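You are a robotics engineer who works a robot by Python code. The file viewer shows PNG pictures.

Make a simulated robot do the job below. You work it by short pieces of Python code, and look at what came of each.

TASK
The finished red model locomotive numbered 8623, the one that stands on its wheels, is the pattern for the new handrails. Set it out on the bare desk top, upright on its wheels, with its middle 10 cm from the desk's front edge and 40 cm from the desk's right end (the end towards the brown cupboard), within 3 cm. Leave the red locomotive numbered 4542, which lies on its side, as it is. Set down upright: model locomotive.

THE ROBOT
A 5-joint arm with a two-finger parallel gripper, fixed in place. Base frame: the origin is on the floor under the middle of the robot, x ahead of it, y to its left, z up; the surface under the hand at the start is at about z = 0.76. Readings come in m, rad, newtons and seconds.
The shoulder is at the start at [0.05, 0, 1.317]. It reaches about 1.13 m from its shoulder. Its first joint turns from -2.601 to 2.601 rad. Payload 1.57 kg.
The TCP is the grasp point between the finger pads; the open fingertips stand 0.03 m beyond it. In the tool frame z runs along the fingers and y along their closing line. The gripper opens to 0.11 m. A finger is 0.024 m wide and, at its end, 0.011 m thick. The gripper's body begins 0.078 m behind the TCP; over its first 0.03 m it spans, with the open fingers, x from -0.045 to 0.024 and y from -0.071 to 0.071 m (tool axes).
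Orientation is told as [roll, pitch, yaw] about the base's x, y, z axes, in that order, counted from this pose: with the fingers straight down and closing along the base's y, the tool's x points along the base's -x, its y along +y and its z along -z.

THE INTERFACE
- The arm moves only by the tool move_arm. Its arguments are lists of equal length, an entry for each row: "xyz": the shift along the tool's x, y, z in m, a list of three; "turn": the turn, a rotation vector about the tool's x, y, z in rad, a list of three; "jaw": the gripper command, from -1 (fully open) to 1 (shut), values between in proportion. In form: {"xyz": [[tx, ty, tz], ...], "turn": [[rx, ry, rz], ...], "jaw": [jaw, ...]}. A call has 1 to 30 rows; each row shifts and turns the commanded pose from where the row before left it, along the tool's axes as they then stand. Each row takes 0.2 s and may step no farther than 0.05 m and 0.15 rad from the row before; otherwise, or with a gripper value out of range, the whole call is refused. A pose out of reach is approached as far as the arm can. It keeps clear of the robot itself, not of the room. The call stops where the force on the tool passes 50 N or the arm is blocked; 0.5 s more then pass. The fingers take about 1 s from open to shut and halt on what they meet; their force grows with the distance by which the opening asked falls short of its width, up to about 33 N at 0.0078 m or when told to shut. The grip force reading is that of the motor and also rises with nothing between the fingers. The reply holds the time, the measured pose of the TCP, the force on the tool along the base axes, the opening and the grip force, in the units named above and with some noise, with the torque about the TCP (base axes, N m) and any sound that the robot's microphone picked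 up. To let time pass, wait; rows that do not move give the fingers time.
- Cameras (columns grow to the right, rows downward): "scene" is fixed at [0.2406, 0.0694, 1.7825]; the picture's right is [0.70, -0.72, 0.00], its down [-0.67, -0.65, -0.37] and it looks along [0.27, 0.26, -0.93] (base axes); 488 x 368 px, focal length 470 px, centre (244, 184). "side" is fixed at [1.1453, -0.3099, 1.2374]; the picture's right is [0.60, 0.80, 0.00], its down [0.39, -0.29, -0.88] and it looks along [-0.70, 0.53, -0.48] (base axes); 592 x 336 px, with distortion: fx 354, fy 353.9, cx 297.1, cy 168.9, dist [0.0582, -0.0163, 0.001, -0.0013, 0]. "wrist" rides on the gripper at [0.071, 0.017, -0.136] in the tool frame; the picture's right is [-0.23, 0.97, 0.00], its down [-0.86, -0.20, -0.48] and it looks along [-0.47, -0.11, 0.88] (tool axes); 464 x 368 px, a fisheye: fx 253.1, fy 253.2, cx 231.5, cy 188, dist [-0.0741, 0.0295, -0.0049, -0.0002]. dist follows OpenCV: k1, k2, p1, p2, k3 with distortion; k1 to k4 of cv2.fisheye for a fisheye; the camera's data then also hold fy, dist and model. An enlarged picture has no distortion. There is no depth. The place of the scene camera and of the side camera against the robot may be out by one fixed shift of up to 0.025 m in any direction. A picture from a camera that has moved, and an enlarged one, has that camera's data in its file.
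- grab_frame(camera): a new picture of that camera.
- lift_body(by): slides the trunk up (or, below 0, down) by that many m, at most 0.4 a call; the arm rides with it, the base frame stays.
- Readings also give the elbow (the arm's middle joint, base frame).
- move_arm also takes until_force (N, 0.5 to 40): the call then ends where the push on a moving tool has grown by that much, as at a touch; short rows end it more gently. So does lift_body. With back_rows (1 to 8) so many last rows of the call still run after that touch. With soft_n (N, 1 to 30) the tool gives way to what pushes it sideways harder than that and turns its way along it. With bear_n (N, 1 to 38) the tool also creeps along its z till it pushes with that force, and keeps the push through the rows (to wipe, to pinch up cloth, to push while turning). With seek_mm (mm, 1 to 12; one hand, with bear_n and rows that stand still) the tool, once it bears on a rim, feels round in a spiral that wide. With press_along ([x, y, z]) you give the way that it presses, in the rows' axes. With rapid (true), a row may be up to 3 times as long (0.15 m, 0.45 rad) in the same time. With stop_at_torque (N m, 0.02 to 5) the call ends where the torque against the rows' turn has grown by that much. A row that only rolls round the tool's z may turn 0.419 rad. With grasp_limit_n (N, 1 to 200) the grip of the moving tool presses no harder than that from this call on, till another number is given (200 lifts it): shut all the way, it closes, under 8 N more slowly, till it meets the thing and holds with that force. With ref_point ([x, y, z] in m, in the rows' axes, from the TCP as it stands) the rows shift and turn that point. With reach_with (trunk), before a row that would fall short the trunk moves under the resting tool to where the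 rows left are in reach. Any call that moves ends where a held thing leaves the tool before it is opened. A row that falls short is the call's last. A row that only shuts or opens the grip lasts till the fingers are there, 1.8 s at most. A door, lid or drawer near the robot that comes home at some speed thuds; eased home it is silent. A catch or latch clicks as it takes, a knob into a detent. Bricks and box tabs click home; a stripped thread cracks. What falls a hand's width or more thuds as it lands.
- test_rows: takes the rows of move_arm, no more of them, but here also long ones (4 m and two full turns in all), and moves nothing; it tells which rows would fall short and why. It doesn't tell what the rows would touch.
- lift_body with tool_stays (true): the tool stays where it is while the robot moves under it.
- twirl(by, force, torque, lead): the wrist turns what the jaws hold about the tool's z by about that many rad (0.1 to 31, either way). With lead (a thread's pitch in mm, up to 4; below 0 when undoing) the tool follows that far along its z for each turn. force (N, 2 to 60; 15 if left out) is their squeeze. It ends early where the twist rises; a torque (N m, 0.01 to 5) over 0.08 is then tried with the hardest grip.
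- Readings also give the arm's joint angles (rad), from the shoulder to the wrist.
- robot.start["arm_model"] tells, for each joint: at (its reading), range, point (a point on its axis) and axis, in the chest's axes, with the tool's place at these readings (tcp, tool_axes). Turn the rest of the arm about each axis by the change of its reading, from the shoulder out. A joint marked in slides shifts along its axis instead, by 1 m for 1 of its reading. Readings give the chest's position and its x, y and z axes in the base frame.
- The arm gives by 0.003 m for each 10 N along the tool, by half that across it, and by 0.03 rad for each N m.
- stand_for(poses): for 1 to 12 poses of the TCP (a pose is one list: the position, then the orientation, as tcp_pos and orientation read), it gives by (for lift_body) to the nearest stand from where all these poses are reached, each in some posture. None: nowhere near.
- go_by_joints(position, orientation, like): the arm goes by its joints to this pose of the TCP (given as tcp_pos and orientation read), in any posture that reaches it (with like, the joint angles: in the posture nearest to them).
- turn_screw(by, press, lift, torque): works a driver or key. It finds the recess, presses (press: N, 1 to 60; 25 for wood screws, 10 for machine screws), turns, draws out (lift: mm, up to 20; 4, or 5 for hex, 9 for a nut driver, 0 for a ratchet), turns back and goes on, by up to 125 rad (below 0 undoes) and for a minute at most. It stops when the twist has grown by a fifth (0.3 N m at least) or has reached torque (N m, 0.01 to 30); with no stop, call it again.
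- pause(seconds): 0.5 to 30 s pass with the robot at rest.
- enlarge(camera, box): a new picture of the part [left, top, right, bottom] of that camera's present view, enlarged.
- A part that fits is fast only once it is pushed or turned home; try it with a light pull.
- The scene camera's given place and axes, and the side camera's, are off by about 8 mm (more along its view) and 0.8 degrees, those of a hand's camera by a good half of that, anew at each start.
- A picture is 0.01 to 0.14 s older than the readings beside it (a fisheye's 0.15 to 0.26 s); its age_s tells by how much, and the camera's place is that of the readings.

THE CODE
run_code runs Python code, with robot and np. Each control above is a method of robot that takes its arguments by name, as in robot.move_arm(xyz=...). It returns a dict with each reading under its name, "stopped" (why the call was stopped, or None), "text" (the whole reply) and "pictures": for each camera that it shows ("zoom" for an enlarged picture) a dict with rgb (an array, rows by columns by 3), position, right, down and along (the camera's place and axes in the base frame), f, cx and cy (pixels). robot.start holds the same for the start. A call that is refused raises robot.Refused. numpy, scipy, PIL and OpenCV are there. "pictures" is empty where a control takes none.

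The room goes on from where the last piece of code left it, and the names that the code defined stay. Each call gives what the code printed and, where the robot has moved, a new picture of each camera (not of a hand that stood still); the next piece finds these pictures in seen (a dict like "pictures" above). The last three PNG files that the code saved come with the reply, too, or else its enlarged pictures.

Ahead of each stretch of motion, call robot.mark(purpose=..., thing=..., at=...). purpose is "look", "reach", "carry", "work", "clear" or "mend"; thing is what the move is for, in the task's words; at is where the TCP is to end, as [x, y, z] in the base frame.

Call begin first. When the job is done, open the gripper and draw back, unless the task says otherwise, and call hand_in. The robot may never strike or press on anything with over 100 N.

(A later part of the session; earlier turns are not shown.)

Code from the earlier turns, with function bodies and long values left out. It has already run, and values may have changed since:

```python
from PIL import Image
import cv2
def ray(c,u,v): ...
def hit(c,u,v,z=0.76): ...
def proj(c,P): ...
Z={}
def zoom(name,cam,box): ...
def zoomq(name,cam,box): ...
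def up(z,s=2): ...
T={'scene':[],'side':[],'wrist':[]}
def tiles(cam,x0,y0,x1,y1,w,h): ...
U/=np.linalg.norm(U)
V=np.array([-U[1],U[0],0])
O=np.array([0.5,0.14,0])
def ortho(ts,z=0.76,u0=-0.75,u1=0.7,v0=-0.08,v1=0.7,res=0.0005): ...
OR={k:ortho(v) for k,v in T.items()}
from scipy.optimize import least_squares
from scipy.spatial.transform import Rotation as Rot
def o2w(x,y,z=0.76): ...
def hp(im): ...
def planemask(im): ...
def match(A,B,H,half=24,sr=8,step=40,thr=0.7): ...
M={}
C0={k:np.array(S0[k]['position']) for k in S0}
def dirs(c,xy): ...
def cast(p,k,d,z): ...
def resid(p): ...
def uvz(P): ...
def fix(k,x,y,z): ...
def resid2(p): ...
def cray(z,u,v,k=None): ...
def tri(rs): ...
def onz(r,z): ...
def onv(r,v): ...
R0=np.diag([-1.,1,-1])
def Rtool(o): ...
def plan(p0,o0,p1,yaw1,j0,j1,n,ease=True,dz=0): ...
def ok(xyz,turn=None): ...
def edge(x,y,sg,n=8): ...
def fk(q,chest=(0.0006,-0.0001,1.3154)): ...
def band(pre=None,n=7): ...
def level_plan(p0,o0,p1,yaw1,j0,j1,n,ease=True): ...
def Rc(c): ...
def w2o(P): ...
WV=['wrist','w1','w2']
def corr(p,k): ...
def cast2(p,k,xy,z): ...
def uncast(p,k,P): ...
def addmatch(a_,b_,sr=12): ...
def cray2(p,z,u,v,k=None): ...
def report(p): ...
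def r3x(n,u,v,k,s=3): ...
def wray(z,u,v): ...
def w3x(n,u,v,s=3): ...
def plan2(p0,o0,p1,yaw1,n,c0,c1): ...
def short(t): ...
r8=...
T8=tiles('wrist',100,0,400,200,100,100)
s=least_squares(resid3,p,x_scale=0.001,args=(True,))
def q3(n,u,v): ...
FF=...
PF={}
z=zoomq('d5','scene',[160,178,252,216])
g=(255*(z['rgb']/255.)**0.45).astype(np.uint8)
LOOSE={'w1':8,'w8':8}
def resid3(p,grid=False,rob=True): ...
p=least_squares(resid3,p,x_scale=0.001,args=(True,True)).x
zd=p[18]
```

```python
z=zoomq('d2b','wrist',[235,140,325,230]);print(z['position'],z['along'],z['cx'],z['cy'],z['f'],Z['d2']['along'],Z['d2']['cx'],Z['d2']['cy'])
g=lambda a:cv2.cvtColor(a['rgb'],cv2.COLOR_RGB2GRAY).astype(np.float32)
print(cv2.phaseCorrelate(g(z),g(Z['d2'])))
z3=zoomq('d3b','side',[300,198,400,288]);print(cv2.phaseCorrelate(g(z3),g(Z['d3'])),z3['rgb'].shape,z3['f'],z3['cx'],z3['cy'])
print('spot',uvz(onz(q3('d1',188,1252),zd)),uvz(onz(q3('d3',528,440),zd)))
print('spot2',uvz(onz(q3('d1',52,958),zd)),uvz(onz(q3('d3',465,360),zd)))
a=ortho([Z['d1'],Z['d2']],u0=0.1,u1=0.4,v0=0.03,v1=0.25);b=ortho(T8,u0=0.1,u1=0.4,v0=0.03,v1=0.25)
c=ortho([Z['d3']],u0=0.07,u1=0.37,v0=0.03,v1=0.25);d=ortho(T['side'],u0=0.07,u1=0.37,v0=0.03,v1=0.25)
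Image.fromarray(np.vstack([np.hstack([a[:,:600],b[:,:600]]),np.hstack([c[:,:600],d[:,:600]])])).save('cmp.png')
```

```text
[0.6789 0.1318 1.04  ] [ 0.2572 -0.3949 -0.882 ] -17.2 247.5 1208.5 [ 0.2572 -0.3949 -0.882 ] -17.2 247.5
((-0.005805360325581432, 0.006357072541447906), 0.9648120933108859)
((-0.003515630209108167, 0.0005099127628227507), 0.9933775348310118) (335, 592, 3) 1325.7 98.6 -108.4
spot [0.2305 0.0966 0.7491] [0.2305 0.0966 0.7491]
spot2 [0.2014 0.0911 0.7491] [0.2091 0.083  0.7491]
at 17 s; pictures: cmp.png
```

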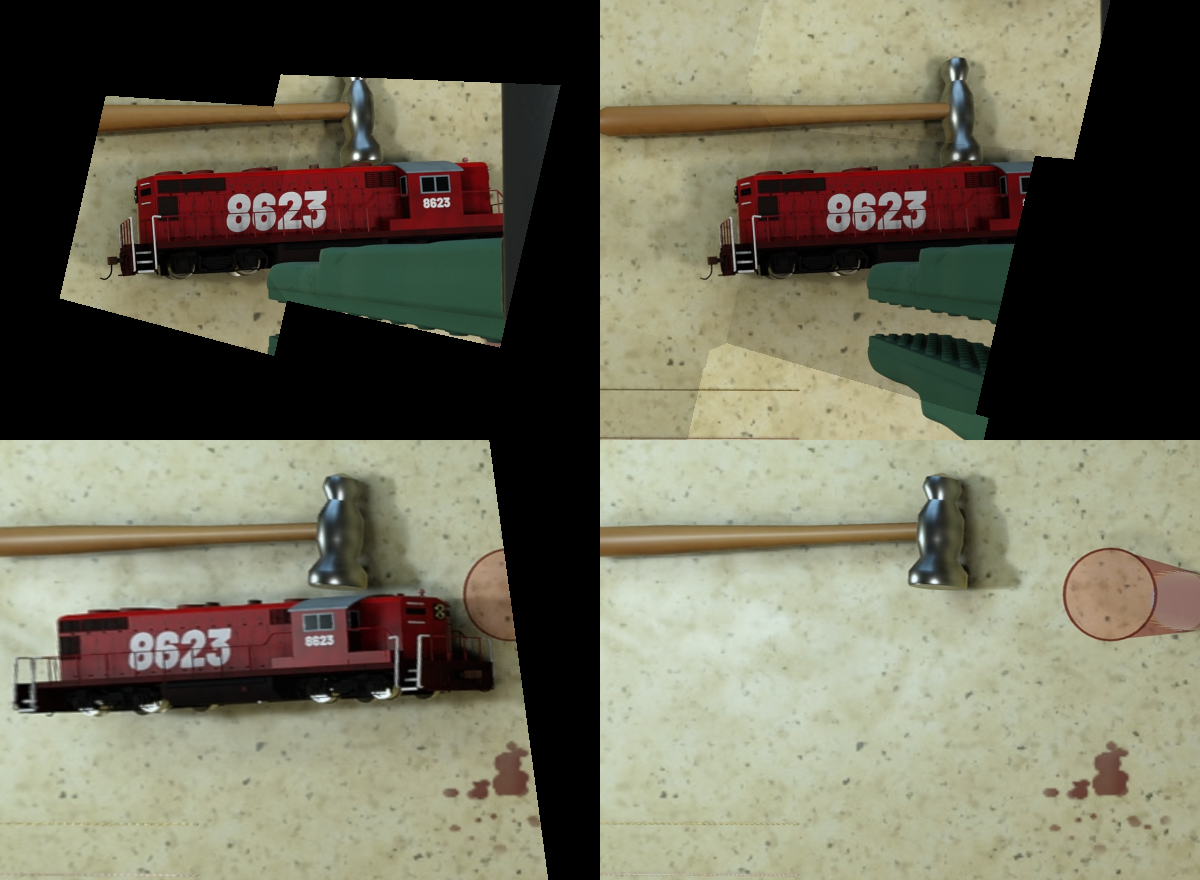

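```python
for n,zz in [('cab roof rear-up',.0355),('cab roof front-up',.0355),('beacon',.018),('stack top',.0195),('stack2',.0195),('3top',.0295),('grille',.0295),('wheel2 low',.027),('wheel1 low',.027),('rear step rail low',.036)]:
    print(n,uvz(onz(q3(*FF[n][1]),zd+zz)),uvz(onz(q3(*FF[n][0]),zd+zz)))
wA=onz(q3('d3',637,186),zd+.027);wB=onz(q3('d3',636,690),zd+.027);ax=wB-wA;yawN=np.arctan2(ax[1],ax[0]);print(uvz(wA),uvz(wB),yawN)
Ul=np.array([np.cos(yawN),np.sin(yawN),0]);Vl=np.array([-Ul[1],Ul[0],0])
def Rh(th,lam,yaw=None):
    yaw=yawN if yaw is None else yaw
    return Rot.from_euler('z',yaw).as_matrix()@Rot.from_euler('x',-th).as_matrix()@Rot.from_euler('y',-lam).as_matrix()@R0
LW=0.2379
def ik(tcp,R):
    W=tcp-LW*R[:,2];b=np.arctan2(W[1],W[0]-0.05);a=np.array([np.cos(b),np.sin(b),0])
    return dict(ext=round(np.hypot(W[1],W[0]-0.05)-0.52,3),q6=round(-np.arccos(R[:,2]@a),3),Wz=round(W[2],4),Wuv=uvz(W)[:2])
wo=0.075;Et=np.array([0.012,wo/2+0.001,0.030])
for lam in (20,25):
  for th,v,z in [(27,0.172,0.005),(35,0.155,0.025),(43,0.13,0.045),(46,0.125,0.05)]:
    R=Rh(np.radians(th),np.radians(lam));E=O+0.236*U+v*V+[0,0,0.759+z];print(lam,th,ik(E-R@Et,R))
print(Rh(0.47,0.38).T@np.stack([U,V,[0,0,1]],1))
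```

```text
cab roof rear-up [0.2864 0.1609 0.7846] [0.2872 0.1657 0.7846]
cab roof front-up [0.3131 0.1626 0.7846] [0.313  0.1671 0.7846]
beacon [0.3288 0.1717 0.7671] [0.3265 0.1758 0.7671]
stack top [0.2513 0.1673 0.7686] [0.2518 0.1723 0.7686]
stack2 [0.2316 0.1662 0.7686] [0.2322 0.1714 0.7686]
3top [0.2528 0.1534 0.7786] [0.2533 0.1584 0.7786]
grille [0.2048 0.1588 0.7786] [0.2058 0.1642 0.7786]
wheel2 low [0.2135 0.1141 0.7761] [0.2155 0.1185 0.7761]
wheel1 low [0.1871 0.1127 0.7761] [0.1846 0.1167 0.7761]
rear step rail low [0.1706 0.1169 0.7851] [0.1727 0.1219 0.7851]
[0.1871 0.1127 0.7761] [0.3213 0.1205 0.7761] -0.7182893114085831
20 27 {'ext': np.float64(0.242), 'q6': np.float64(-1.746), 'Wz': np.float64(1.0094), 'Wuv': array([0.151, 0.249])}
20 35 {'ext': np.float64(0.256), 'q6': np.float64(-1.85), 'Wz': np.float64(1.0157), 'Wuv': array([0.1491, 0.2654])}
20 43 {'ext': np.float64(0.26), 'q6': np.float64(-1.945), 'Wz': np.float64(1.0174), 'Wuv': array([0.1473, 0.2714])}
20 46 {'ext': np.float64(0.265), 'q6': np.float64(-1.981), 'Wz': np.float64(1.0144), 'Wuv': array([0.1467, 0.2774])}
25 27 {'ext': np.float64(0.228), 'q6': np.float64(-1.702), 'Wz': np.float64(1.0023), 'Wuv': array([0.1293, 0.2442])}
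25 35 {'ext': np.float64(0.24), 'q6': np.float64(-1.803), 'Wz': np.float64(1.0091), 'Wuv': array([0.1274, 0.2595])}
25 43 {'ext': np.float64(0.244), 'q6': np.float64(-1.895), 'Wz': np.float64(1.0115), 'Wuv': array([0.1257, 0.2647])}
25 46 {'ext': np.float64(0.249), 'q6': np.float64(-1.929), 'Wz': np.float64(1.0089), 'Wuv': array([0.125 , 0.2704])}
[[-0.9174 -0.2216 -0.3307]
 [-0.0517  0.8901 -0.4529]
 [ 0.3947 -0.3983 -0.828 ]]
at 17 s; pictures: none, as the robot has not moved
```

```python
from scipy.spatial.transform import Slerp
def to_rows(P0,Rs0,poses,jaws):
    xyz=[];turn=[];P,R=np.array(P0),Rs0
    for Pn,Rn in poses:
        xyz.append((R.T@(Pn-P)).tolist());turn.append(Rot.from_matrix(R.T@Rn).as_rotvec().tolist());P,R=Pn,Rn
    return dict(xyz=xyz,turn=turn,jaw=[float(j) for j in jaws])
def eased(n,k=3.):
    w=np.minimum(1,np.minimum(np.arange(n)+1,n-np.arange(n))/k);return np.cumsum(w)/w.sum()
def glide(P0,Ra,P1,Rb,n):
    Wz=(P0-LW*Ra[:,2])[2];sl=Slerp([0,1],Rot.from_matrix([Ra,Rb]));out=[]
    for s_ in np.clip(eased(n),0,1):
        R=sl(s_).as_matrix();P=P0+(P1-P0)*s_;P[2]=Wz+LW*R[2,2];out.append((P,R))
    return out
Pc=np.array(r8['tcp_pos']);Rcm=Rtool([0.007,0.0065,-0.769])
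TH0,LAM=np.radians(27),np.radians(22)
R1=Rh(TH0,LAM);E1=O+0.234*U+0.171*V;P1=E1-R1@Et
jo=1-2*wo/0.11
poses=glide(Pc,Rcm,P1,R1,8);rows=to_rows(Pc,Rcm,poses,0.9+(jo-0.9)*np.minimum(1,np.arange(1,9)/6))
tx=robot.test_rows(**rows)['text'];print(tx,poses[-1][0])
assert tx.startswith('every')
robot.mark(purpose='mend',thing='red model locomotive 8623',at=[float(P1[0]),float(P1[1]),0.81])
r9=robot.move_arm(**rows,grasp_limit_n=25);print(r9['text'])
if r9['stopped'] is None and 'out of reach' not in r9['text']:
    Pc,Rcm=poses[-1]
    r10=robot.lift_body(by=-0.09);print(r10['text']);Pc=Pc+[0,0,-0.09]
    print(Pc,Rot.from_matrix(Rcm@R0.T).as_euler('xyz'))
    up(zoomq('s10','side',[290,180,410,285]),3).save('s10.png')
    up(zoomq('w10','wrist',[160,70,320,225]),3).save('w10.png')
```

```text
every row is in reach [0.7738 0.0833 0.9441]
t: 19.5
tcp_pos: [0.7716, 0.0841, 0.9441]
orientation: [-0.502, -0.339, -0.541]
force: [0.6, -0.1, 0.3]
moment: [-0.02, 0.0, 0.01]
width: 0.0746
grasp_force: 0.1
joint angles: [-0.293, 0.0, 0.0, 0.234, -0.576, -1.733, 0.873]
elbow: [0.6744, 0.1901, 1.142]
joints allow a turn about the tool's z of: [2.094, -3.84]
trunk travel left (down, up): [-0.636, 0.334]
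chest position: [-0.0002, 0.0008, 1.1408]
chest axes: [[1.0, 0.0, 0.0], [0.0, 1.0, 0.0], [0.0, 0.0, 1.0]]
t: 21.1
tcp_pos: [0.7713, 0.0838, 0.8547]
orientation: [-0.502, -0.34, -0.541]
force: [-0.1, 0.0, 0.7]
moment: [-0.03, -0.02, -0.02]
width: 0.0746
grasp_force: 0.1
joint angles: [-0.293, 0.0, 0.0, 0.234, -0.578, -1.733, 0.873]
elbow: [0.6803, 0.1892, 1.0521]
trunk travel left (down, up): [-0.546, 0.424]
chest position: [0.0001, -0.0002, 1.0532]
chest axes: [[1.0, 0.0, 0.0001], [0.0, 1.0, 0.0], [-0.0001, 0.0, 1.0]]
[0.7738 0.0833 0.8541] [-0.5025 -0.3403 -0.5369]
at 21 s; pictures: scene, wrist, side, s10.png, w10.png
```

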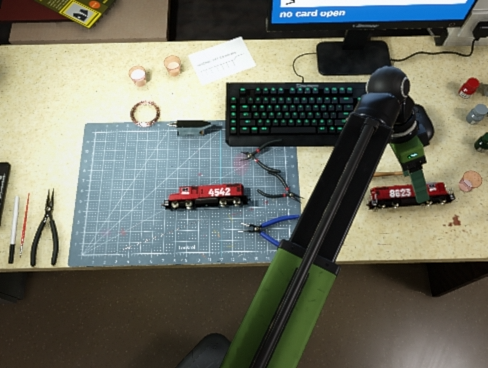

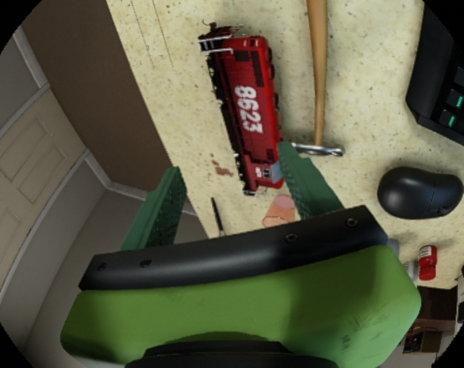

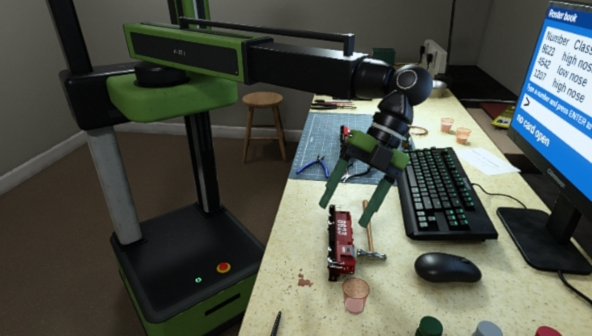

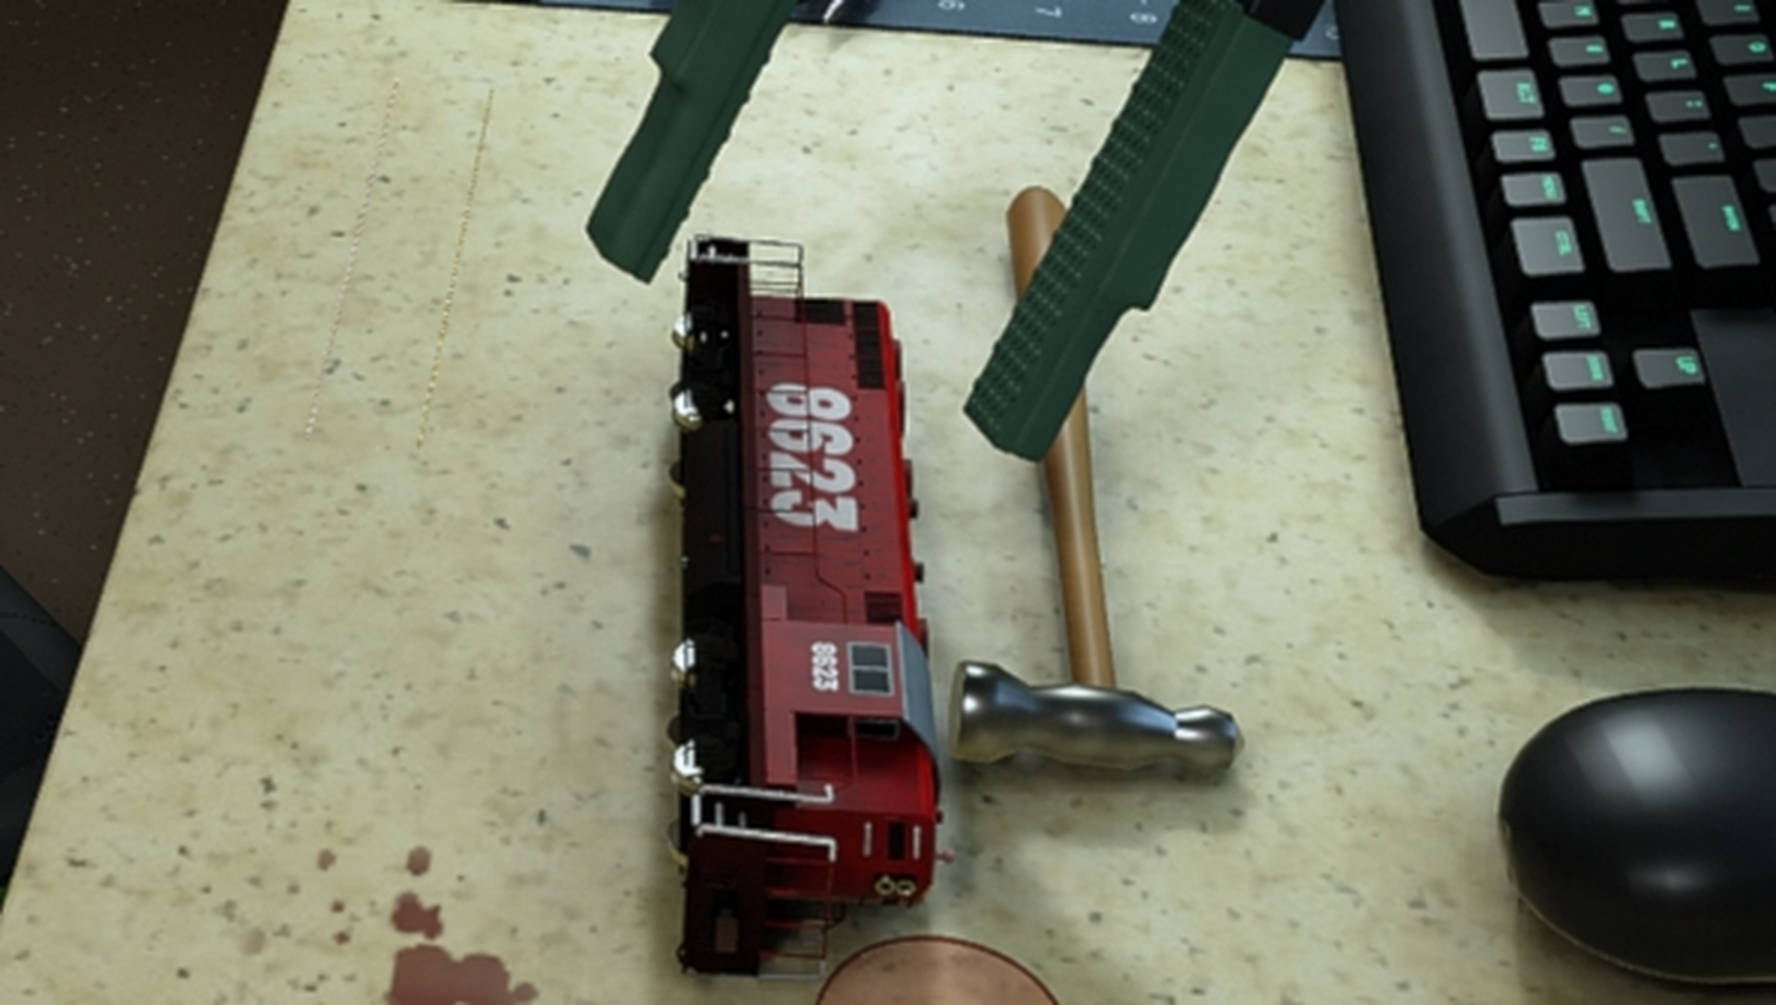

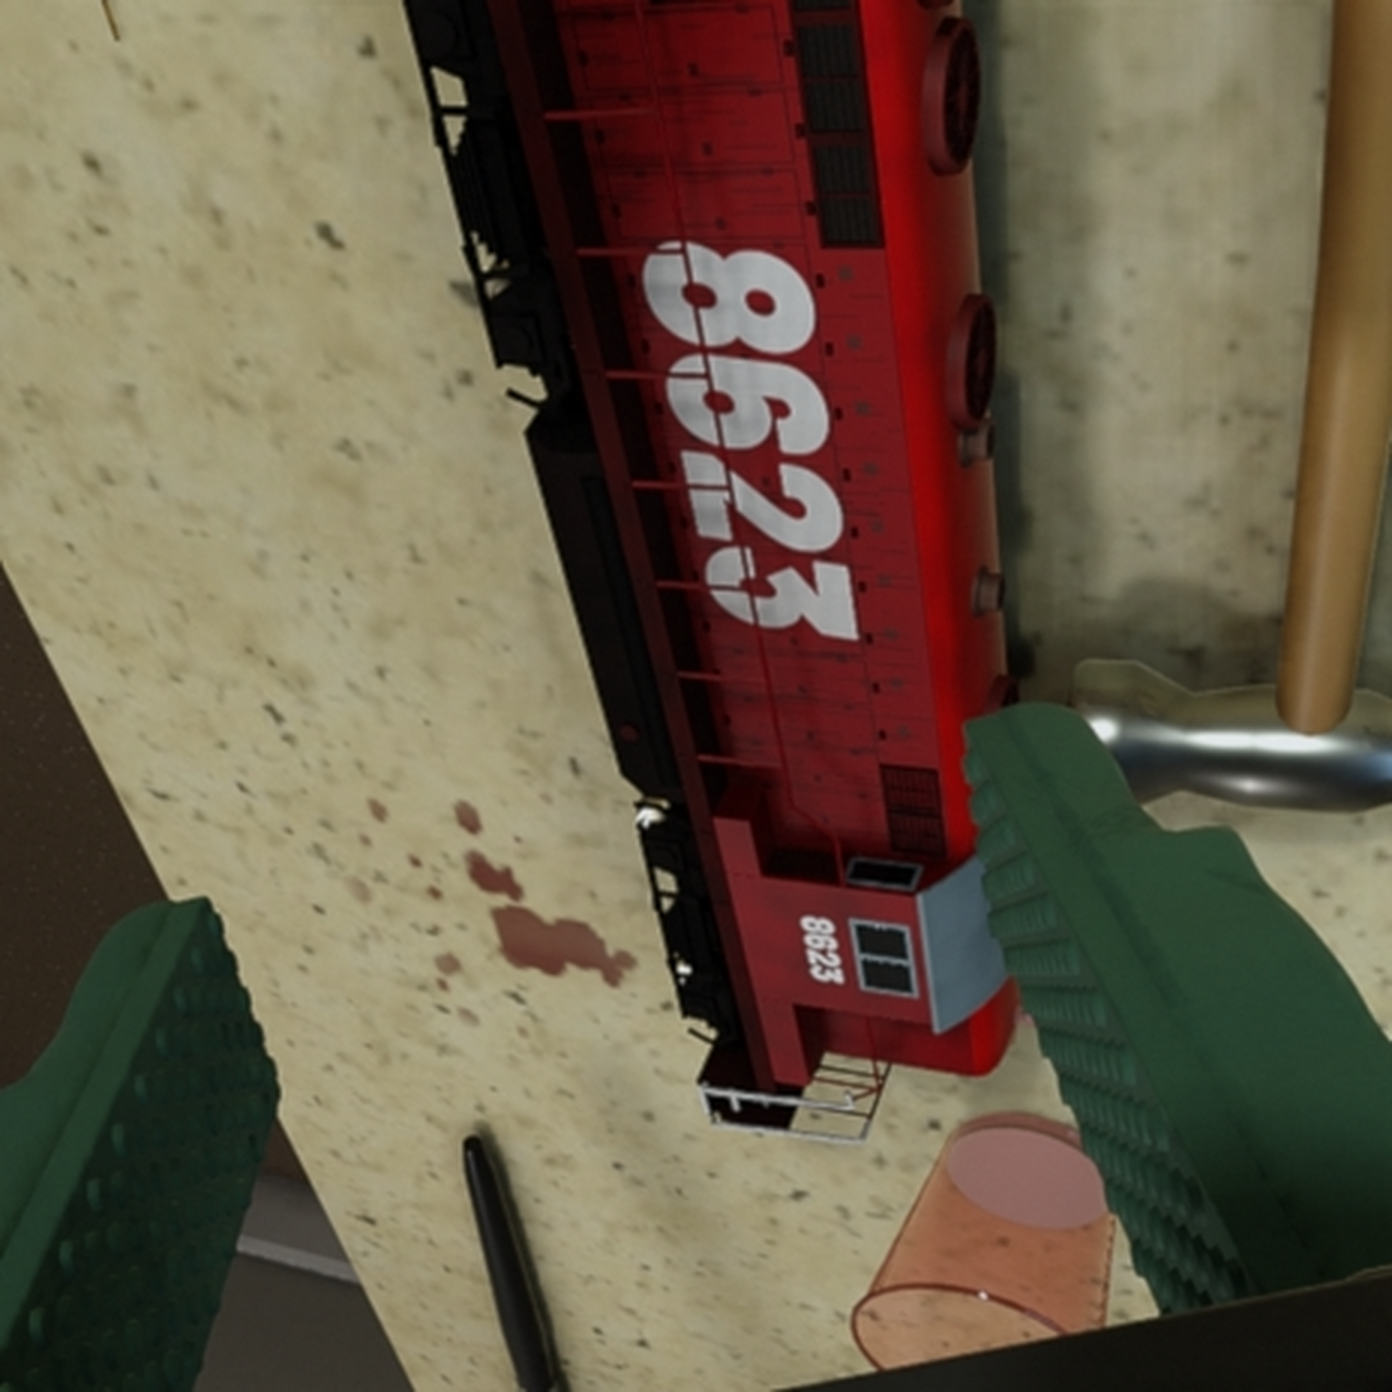

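```python
def addview(k,ts,refs=('scene','side')):
    global p
    T[k]=ts;OR[k]=ortho(ts);C0[k]=np.array(ts[0]['position']);WV.append(k);p=np.r_[p,np.zeros(6)]
    for a in refs:
        try: addmatch(a,k)
        except Exception as e: print('no match',a)
    p=least_squares(resid3,p,x_scale=0.001,args=(True,False)).x
    resid3(p);print(resid3.med,p[-6:],p[:6],p[18])
addview('w10',tiles('wrist',110,0,410,200,100,100));zd=p[18]
def both(sn,wn,k,a,b):
    P,e=tri([r3x(sn,*a,'side'),r3x(wn,*b,k)]);return P,np.array(e)
for n,a,b in [('tip',(965,410),(968,722)),('near tip',(648,283),(280,1100)),('cab',(897,624),(920,893)),('stack',(923,572),(998,592)),('stack2',(918,508),(987,440)),('3top',(856,531),(858,640)),('grille',(884,388),(884,246))]:
    P,e=both('s10','w10','w10',a,b);PF['n'+n]=P;print(n,uvz(P)-[0,0,zd],e)
print('model tip',uvz(np.array(r10['tcp_pos'])+Rtool(r10['orientation'])@Et)-[0,0,zd])
print('handle',uvz(onz(r3x('w10',1290,560,'w10'),zd+0.008)),'head',uvz(onz(r3x('w10',1100,660,'w10'),zd+0.006)))
print('roof low corner',uvz(onz(r3x('w10',998,520,'w10'),zd+0.008)))
up(zoomq('s10b','side',[345,208,385,232]),2).save('s10b.png')
```

```text
scene w10 66 0.0
side w10 43 0.0
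{('wrist', 'scene'): 0.05, ('wrist', 'side'): 0.06, ('scene', 'side'): 0.05, ('wrist', 'w1'): 0.04, ('scene', 'w2'): 0.04, ('wrist', 'w2'): 0.06, ('scene', 'w3'): 0.04, ('w2', 'w3'): 0.04, ('scene', 'w8'): 0.04, ('side', 'w8'): 0.06, ('scene', 'w10'): 0.06, ('side', 'w10'): 0.05} [ 0.0013  0.0015  0.0013  0.0042 -0.0009 -0.0015] [-0.0017 -0.0003 -0.0077  0.0016  0.0028  0.0091] 0.7533566792342197
tip [0.2391 0.168  0.0521] [0.3 0.3]
near tip [0.265  0.104  0.0961] [0.9 0.9]
cab [0.2852 0.156  0.0347] [0.1 0.1]
stack [0.2503 0.1623 0.0191] [0.1 0.1]
stack2 [0.2303 0.1614 0.0194] [0.2 0.2]
3top [0.2511 0.1485 0.0288] [0.2 0.2]
grille [0.2033 0.1541 0.0291] [0.3 0.3]
model tip [0.232  0.1696 0.0551]
handle [0.2507 0.1921 0.7614] head [0.27   0.1714 0.7594]
roof low corner [0.2491 0.1594 0.7614]
at 21 s; pictures: s10b.png
```

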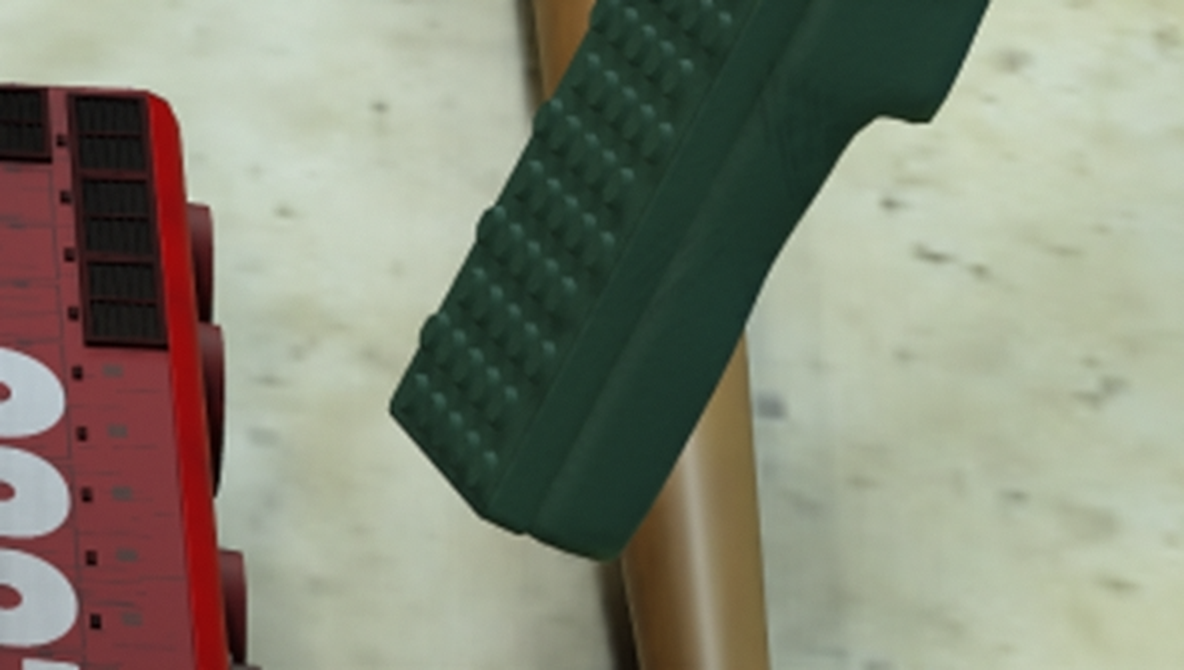

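```python
robot.mark(purpose='mend',thing='red model locomotive 8623',at=(np.array(r10['tcp_pos'])+[0,0,-0.047]).tolist())
r11=robot.lift_body(by=-0.0469,until_force=3);print(r11['text']);Pc=Pc+[0,0,-0.0469]
up(zoomq('s11','side',[325,215,385,262]),3).save('s11.png')
up(zoomq('w11','wrist',[215,85,325,195]),3).save('w11.png')
```

```text
t: 24.6
tcp_pos: [0.7725, 0.0829, 0.8098]
orientation: [-0.496, -0.346, -0.546]
force: [0.8, -1.3, 13.0]
moment: [0.21, -0.26, -0.02]
width: 0.0735
grasp_force: 0.0
joint angles: [-0.293, 0.0, 0.0, 0.232, -0.578, -1.726, 0.878]
elbow: [0.6754, 0.1876, 1.0017]
trunk travel left (down, up): [-0.502, 0.468]
chest position: [-0.0007, -0.0001, 1.0064]
chest axes: [[1.0, 0.0, 0.001], [0.0, 1.0, 0.0001], [-0.001, -0.0001, 1.0]]
stopped: the force on the tool changed by as much as was asked; the commanded pose is now the measured one
at 25 s; pictures: scene, wrist, side, s11.png, w11.png
```

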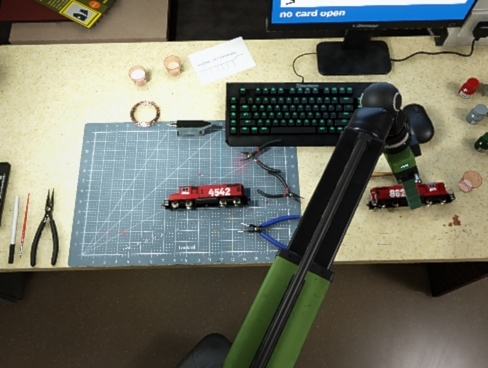

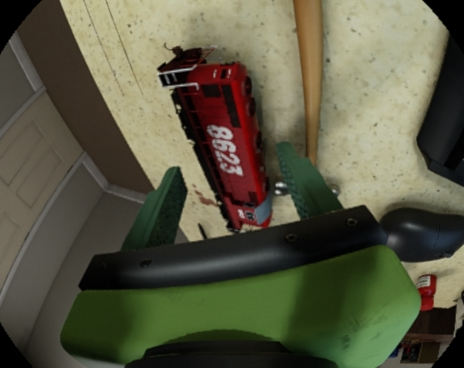

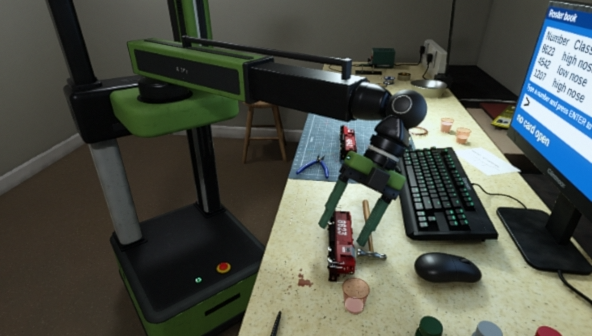

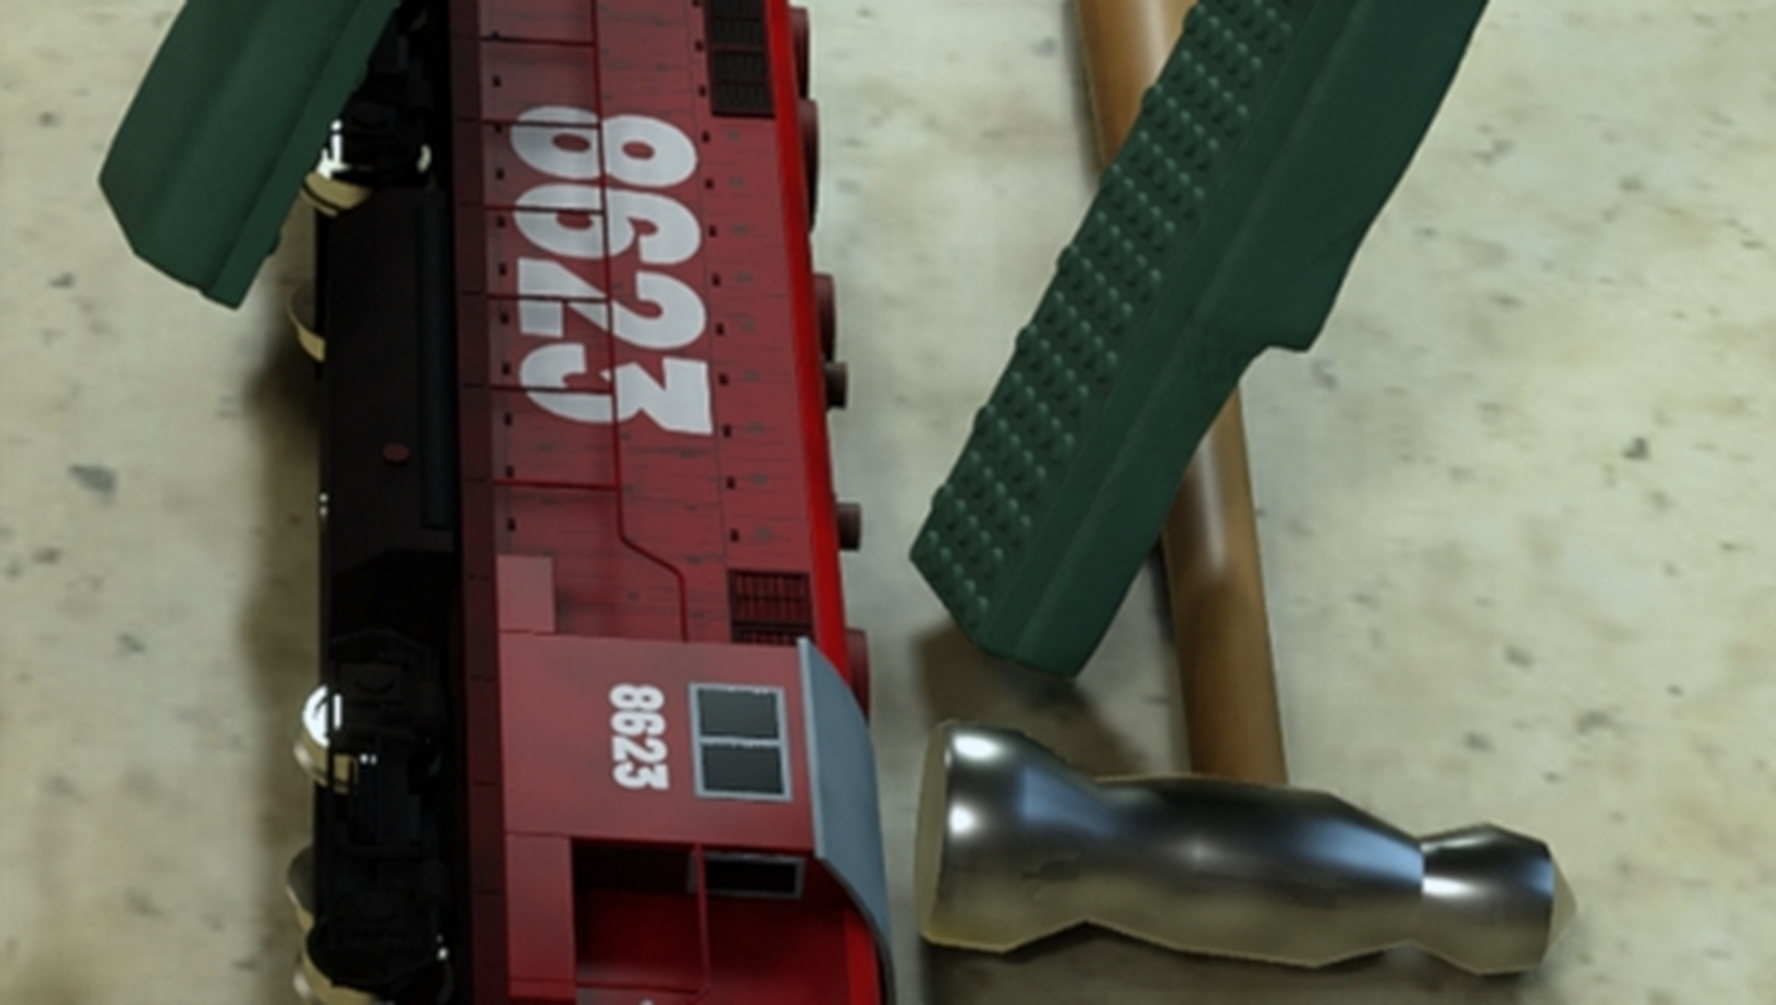

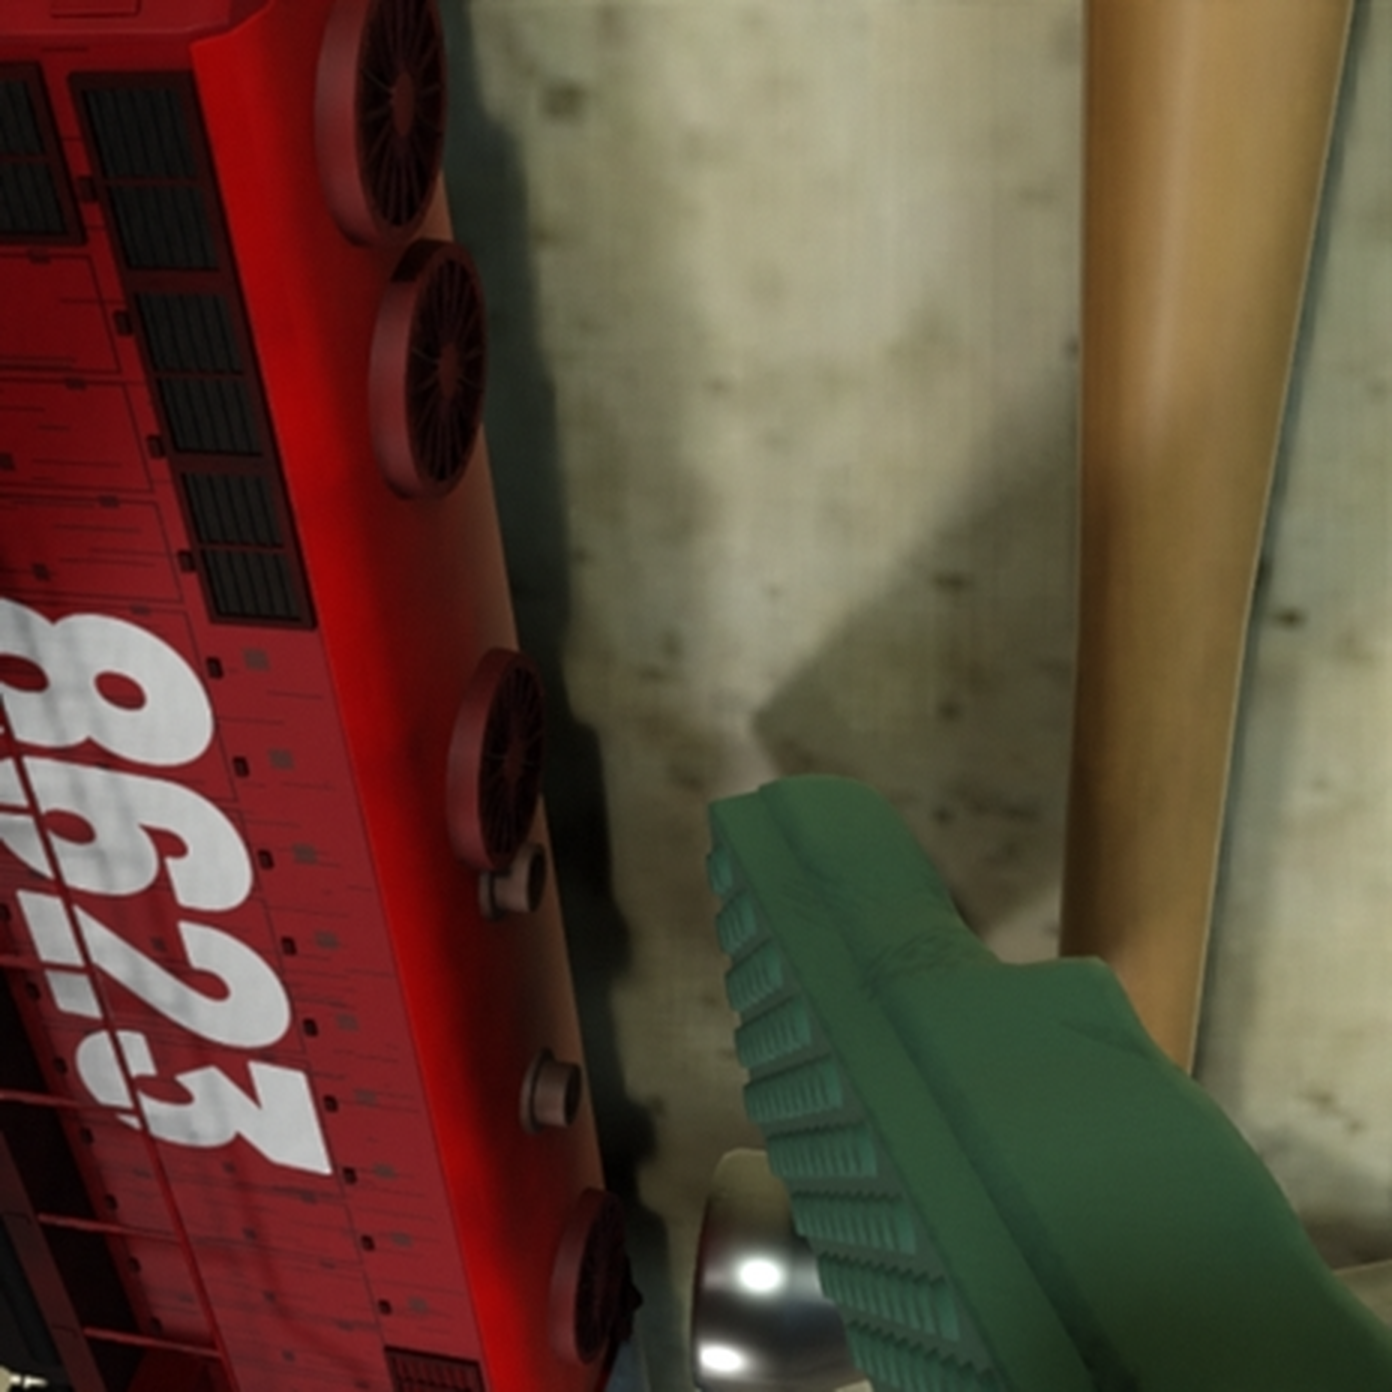

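```python
def posefit(k,ts,refs=('scene','side')):
    # register one more wrist view, leaving all else as it is
    global p
    T[k]=ts;OR[k]=ortho(ts);C0[k]=np.array(ts[0]['position']);WV.append(k);p=np.r_[p,np.zeros(6)];LOOSE[k]=8
    ms={}
    for a in refs:
        try: addmatch(a,k);ms[a]=M.pop((a,k))
        except Exception as e: print('no match',a);M.pop((a,k),None)
    def f(x):
        q=p.copy();q[-6:]=x
        return np.concatenate([((cast2(q,a,m[:,:2],q[18]+q[19]*m[:,4])-cast2(q,k,m[:,2:4],q[18]+q[19]*m[:,4]))[:,:2]/0.0003).ravel() for a,m in ms.items()]+[x/0.01])
    s=least_squares(f,np.zeros(6),x_scale=0.001,loss='soft_l1');p[-6:]=s.x;print(k,s.x,np.median(np.abs(s.fun))*0.3)
posefit('w11',tiles('wrist',110,0,410,200,100,100))
for n,a,b in [('tip',(911,556),(709,802)),('stack',(861,526),(572,1093)),('stack2',(847,385),(538,878)),('3top',(711,434),(331,1173)),('grille',(773,116),(314,628))]:
    P,e=both('s11','w11','w11',a,b);PF['n'+n]=P;print(n,uvz(P)-[0,0,zd],e)
print('model tip',uvz(np.array(r11['tcp_pos'])+Rtool(r11['orientation'])@Et)-[0,0,zd])
print(fk(r11['joint angles'],r11['chest position']),fk(r10['joint angles'],r10['chest position']))
for v in (0.156,0.157,0.158,0.159): print(uvz(onv(r3x('w11',575,990,'w11'),v))-[0,0,zd])
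```

```text
scene w11 36 0.0
side w11 23 0.0
w11 [ 0.0018  0.0018 -0.0047 -0.0018  0.0032 -0.0013] 0.05442284434797769
tip [0.2363 0.1685 0.0045] [0.1 0.1]
stack [0.2502 0.1626 0.0191] [0.1 0.1]
stack2 [0.2303 0.1617 0.0191] [0. 0.]
3top [0.2509 0.1486 0.0288] [0. 0.]
grille [0.2034 0.1543 0.0292] [0.1 0.1]
model tip [0.2337 0.1701 0.0103]
(array([0.7713, 0.0834, 0.8095]), array([-0.4968, -0.3445, -0.5432])) (array([0.7724, 0.0835, 0.8566]), array([-0.503 , -0.3382, -0.5408]))
[ 0.2626  0.156  -0.0011]
[0.2595 0.157  0.0016]
[0.2565 0.158  0.0043]
[0.2535 0.159  0.007 ]
at 25 s; pictures: 459_zoom.png, 460_zoom.png, 461_zoom.png
```

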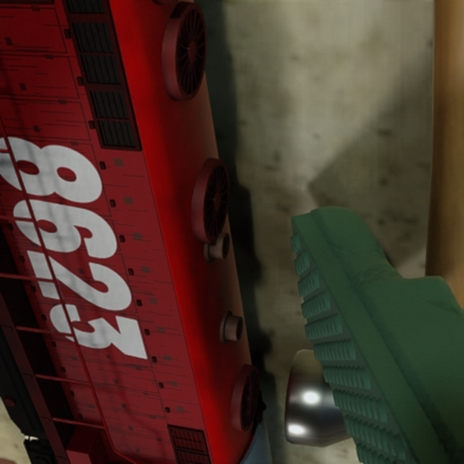

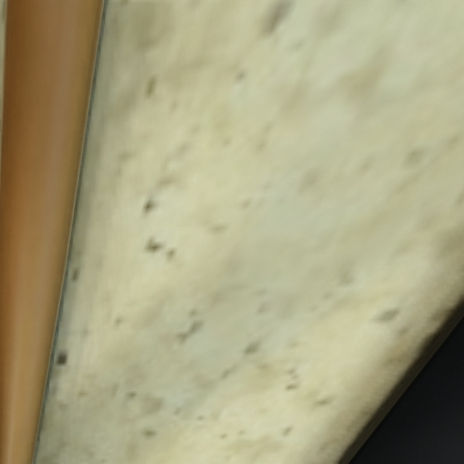

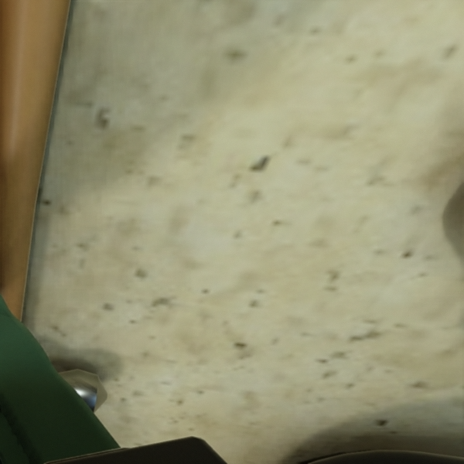

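```python
r12=robot.pause(seconds=0.5);print(r12['text'])
print(fk(r12['joint angles'],r12['chest position']))
def decomp(R):
    A=Rot.from_euler('z',-yawN).as_matrix()@R@R0.T;return np.degrees(Rot.from_matrix(A).as_euler('ZXY'))
print(decomp(Rtool(r12['orientation'])))
z=zoomq('s12','side',[325,215,385,262]);print(cv2.phaseCorrelate(g(z)[120:230,290:440].copy(),g(Z['s11'])[120:230,290:440].copy()))
```

```text
t: 25.1
tcp_pos: [0.7724, 0.0829, 0.8097]
orientation: [-0.494, -0.346, -0.546]
force: [0.2, -0.3, 14.2]
mean force: [0.38, -0.78, 13.71]
moment: [0.3, -0.32, -0.02]
width: 0.0735
grasp_force: 0.1
joint angles: [-0.293, 0.0, 0.0, 0.232, -0.576, -1.724, 0.88]
elbow: [0.6754, 0.1876, 1.0017]
trunk travel left (down, up): [-0.502, 0.468]
chest position: [-0.0009, -0.0001, 1.0063]
chest axes: [[1.0, 0.0, 0.0012], [0.0, 1.0, 0.0002], [-0.0012, -0.0002, 1.0]]
(array([0.7714, 0.0839, 0.8091]), array([-0.4934, -0.3451, -0.5449]))
[ -0.4789 -26.4906 -22.2669]
((0.20712474991900365, -0.031000241386799132), 0.9976384404500326)
at 25 s; pictures: scene, wrist, side, 463_zoom.png
```

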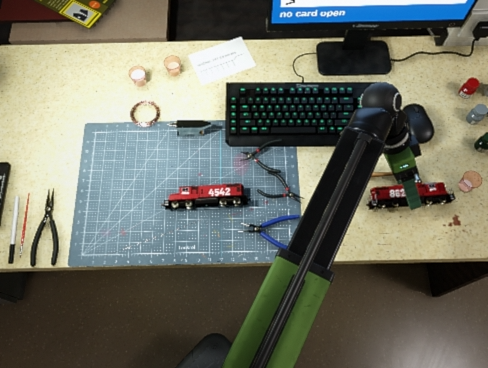

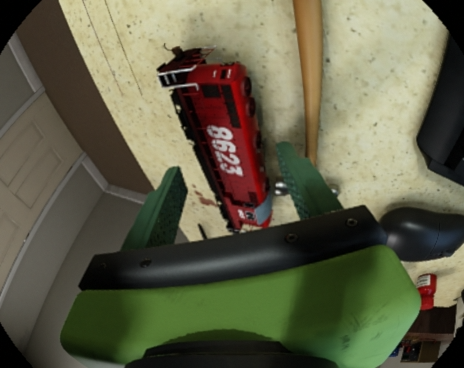

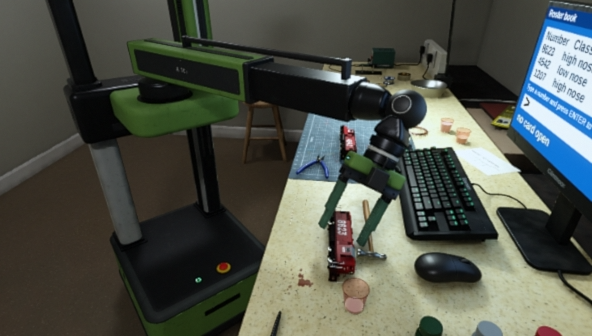

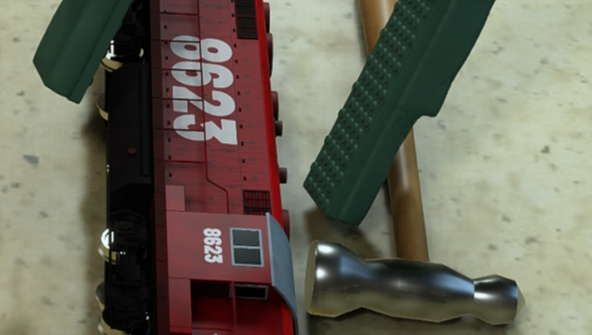

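```python
Pc=np.array(r11['tcp_pos']);Rcm=Rtool([-0.4955,-0.3455,-0.545]);Et=np.array([0.012,0.038,0.033])
def tip_path(P0,Ra,pts):
    # pts: (shift along Vl, rise) of the far pad's corner; the rise comes from tilting about the locomotive's axis
    from scipy.optimize import brentq
    Wz=(P0-LW*Ra[:,2])[2];E0=P0+Ra@Et;out=[]
    for dv,dz in pts:
        Rf=lambda a:Rot.from_rotvec(-a*Ul).as_matrix()@Ra
        a=brentq(lambda a:Wz+(Rf(a)@(Et+[0,0,LW]))[2]-(E0[2]+dz),-0.2,0.6)
        R=Rf(a);out.append((E0+dv*Vl+[0,0,dz]-R@Et,R))
    return out
poses=tip_path(Pc,Rcm,[(-0.0015,0.0009),(-0.005,0.0011),(-0.0085,0.0011),(-0.011,0.0011)])
rows=to_rows(Pc,Rcm,poses,[jo]*4);tx=robot.test_rows(**rows)['text'];print(tx);assert tx.startswith('every')
robot.mark(purpose='mend',thing='red model locomotive 8623',at=poses[-1][0].tolist())
r13=robot.move_arm(**rows);print(r13['text']);Pc,Rcm=poses[-1];print(Pc,decomp(Rcm),decomp(Rtool(r13['orientation'])))
up(zoomq('s13','side',[325,215,385,262]),3).save('s13.png')
up(zoomq('w13','wrist',[215,85,325,195]),3).save('w13.png')
```

```text
every row is in reach
t: 26.2
tcp_pos: [0.7706, 0.0832, 0.8089]
orientation: [-0.471, -0.358, -0.55]
force: [15.8, 12.2, 23.7]
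moment: [1.14, -1.29, -0.04]
width: 0.0753
grasp_force: 3.6
joint angles: [-0.29, 0.0, 0.0, 0.225, -0.569, -1.703, 0.887]
elbow: [0.6653, 0.1837, 1.0051]
joints allow a turn about the tool's z of: [2.094, -3.84]
trunk travel left (down, up): [-0.502, 0.468]
chest position: [-0.001, 0.0017, 1.0074]
chest axes: [[1.0, 0.0, 0.0009], [0.0, 1.0, -0.0005], [-0.0009, 0.0005, 1.0]]
[0.7657 0.0751 0.8111] [ -0.4469 -27.3388 -22.2583] [ -0.4747 -25.1512 -22.7744]
at 26 s; pictures: scene, wrist, side, s13.png, w13.png
```

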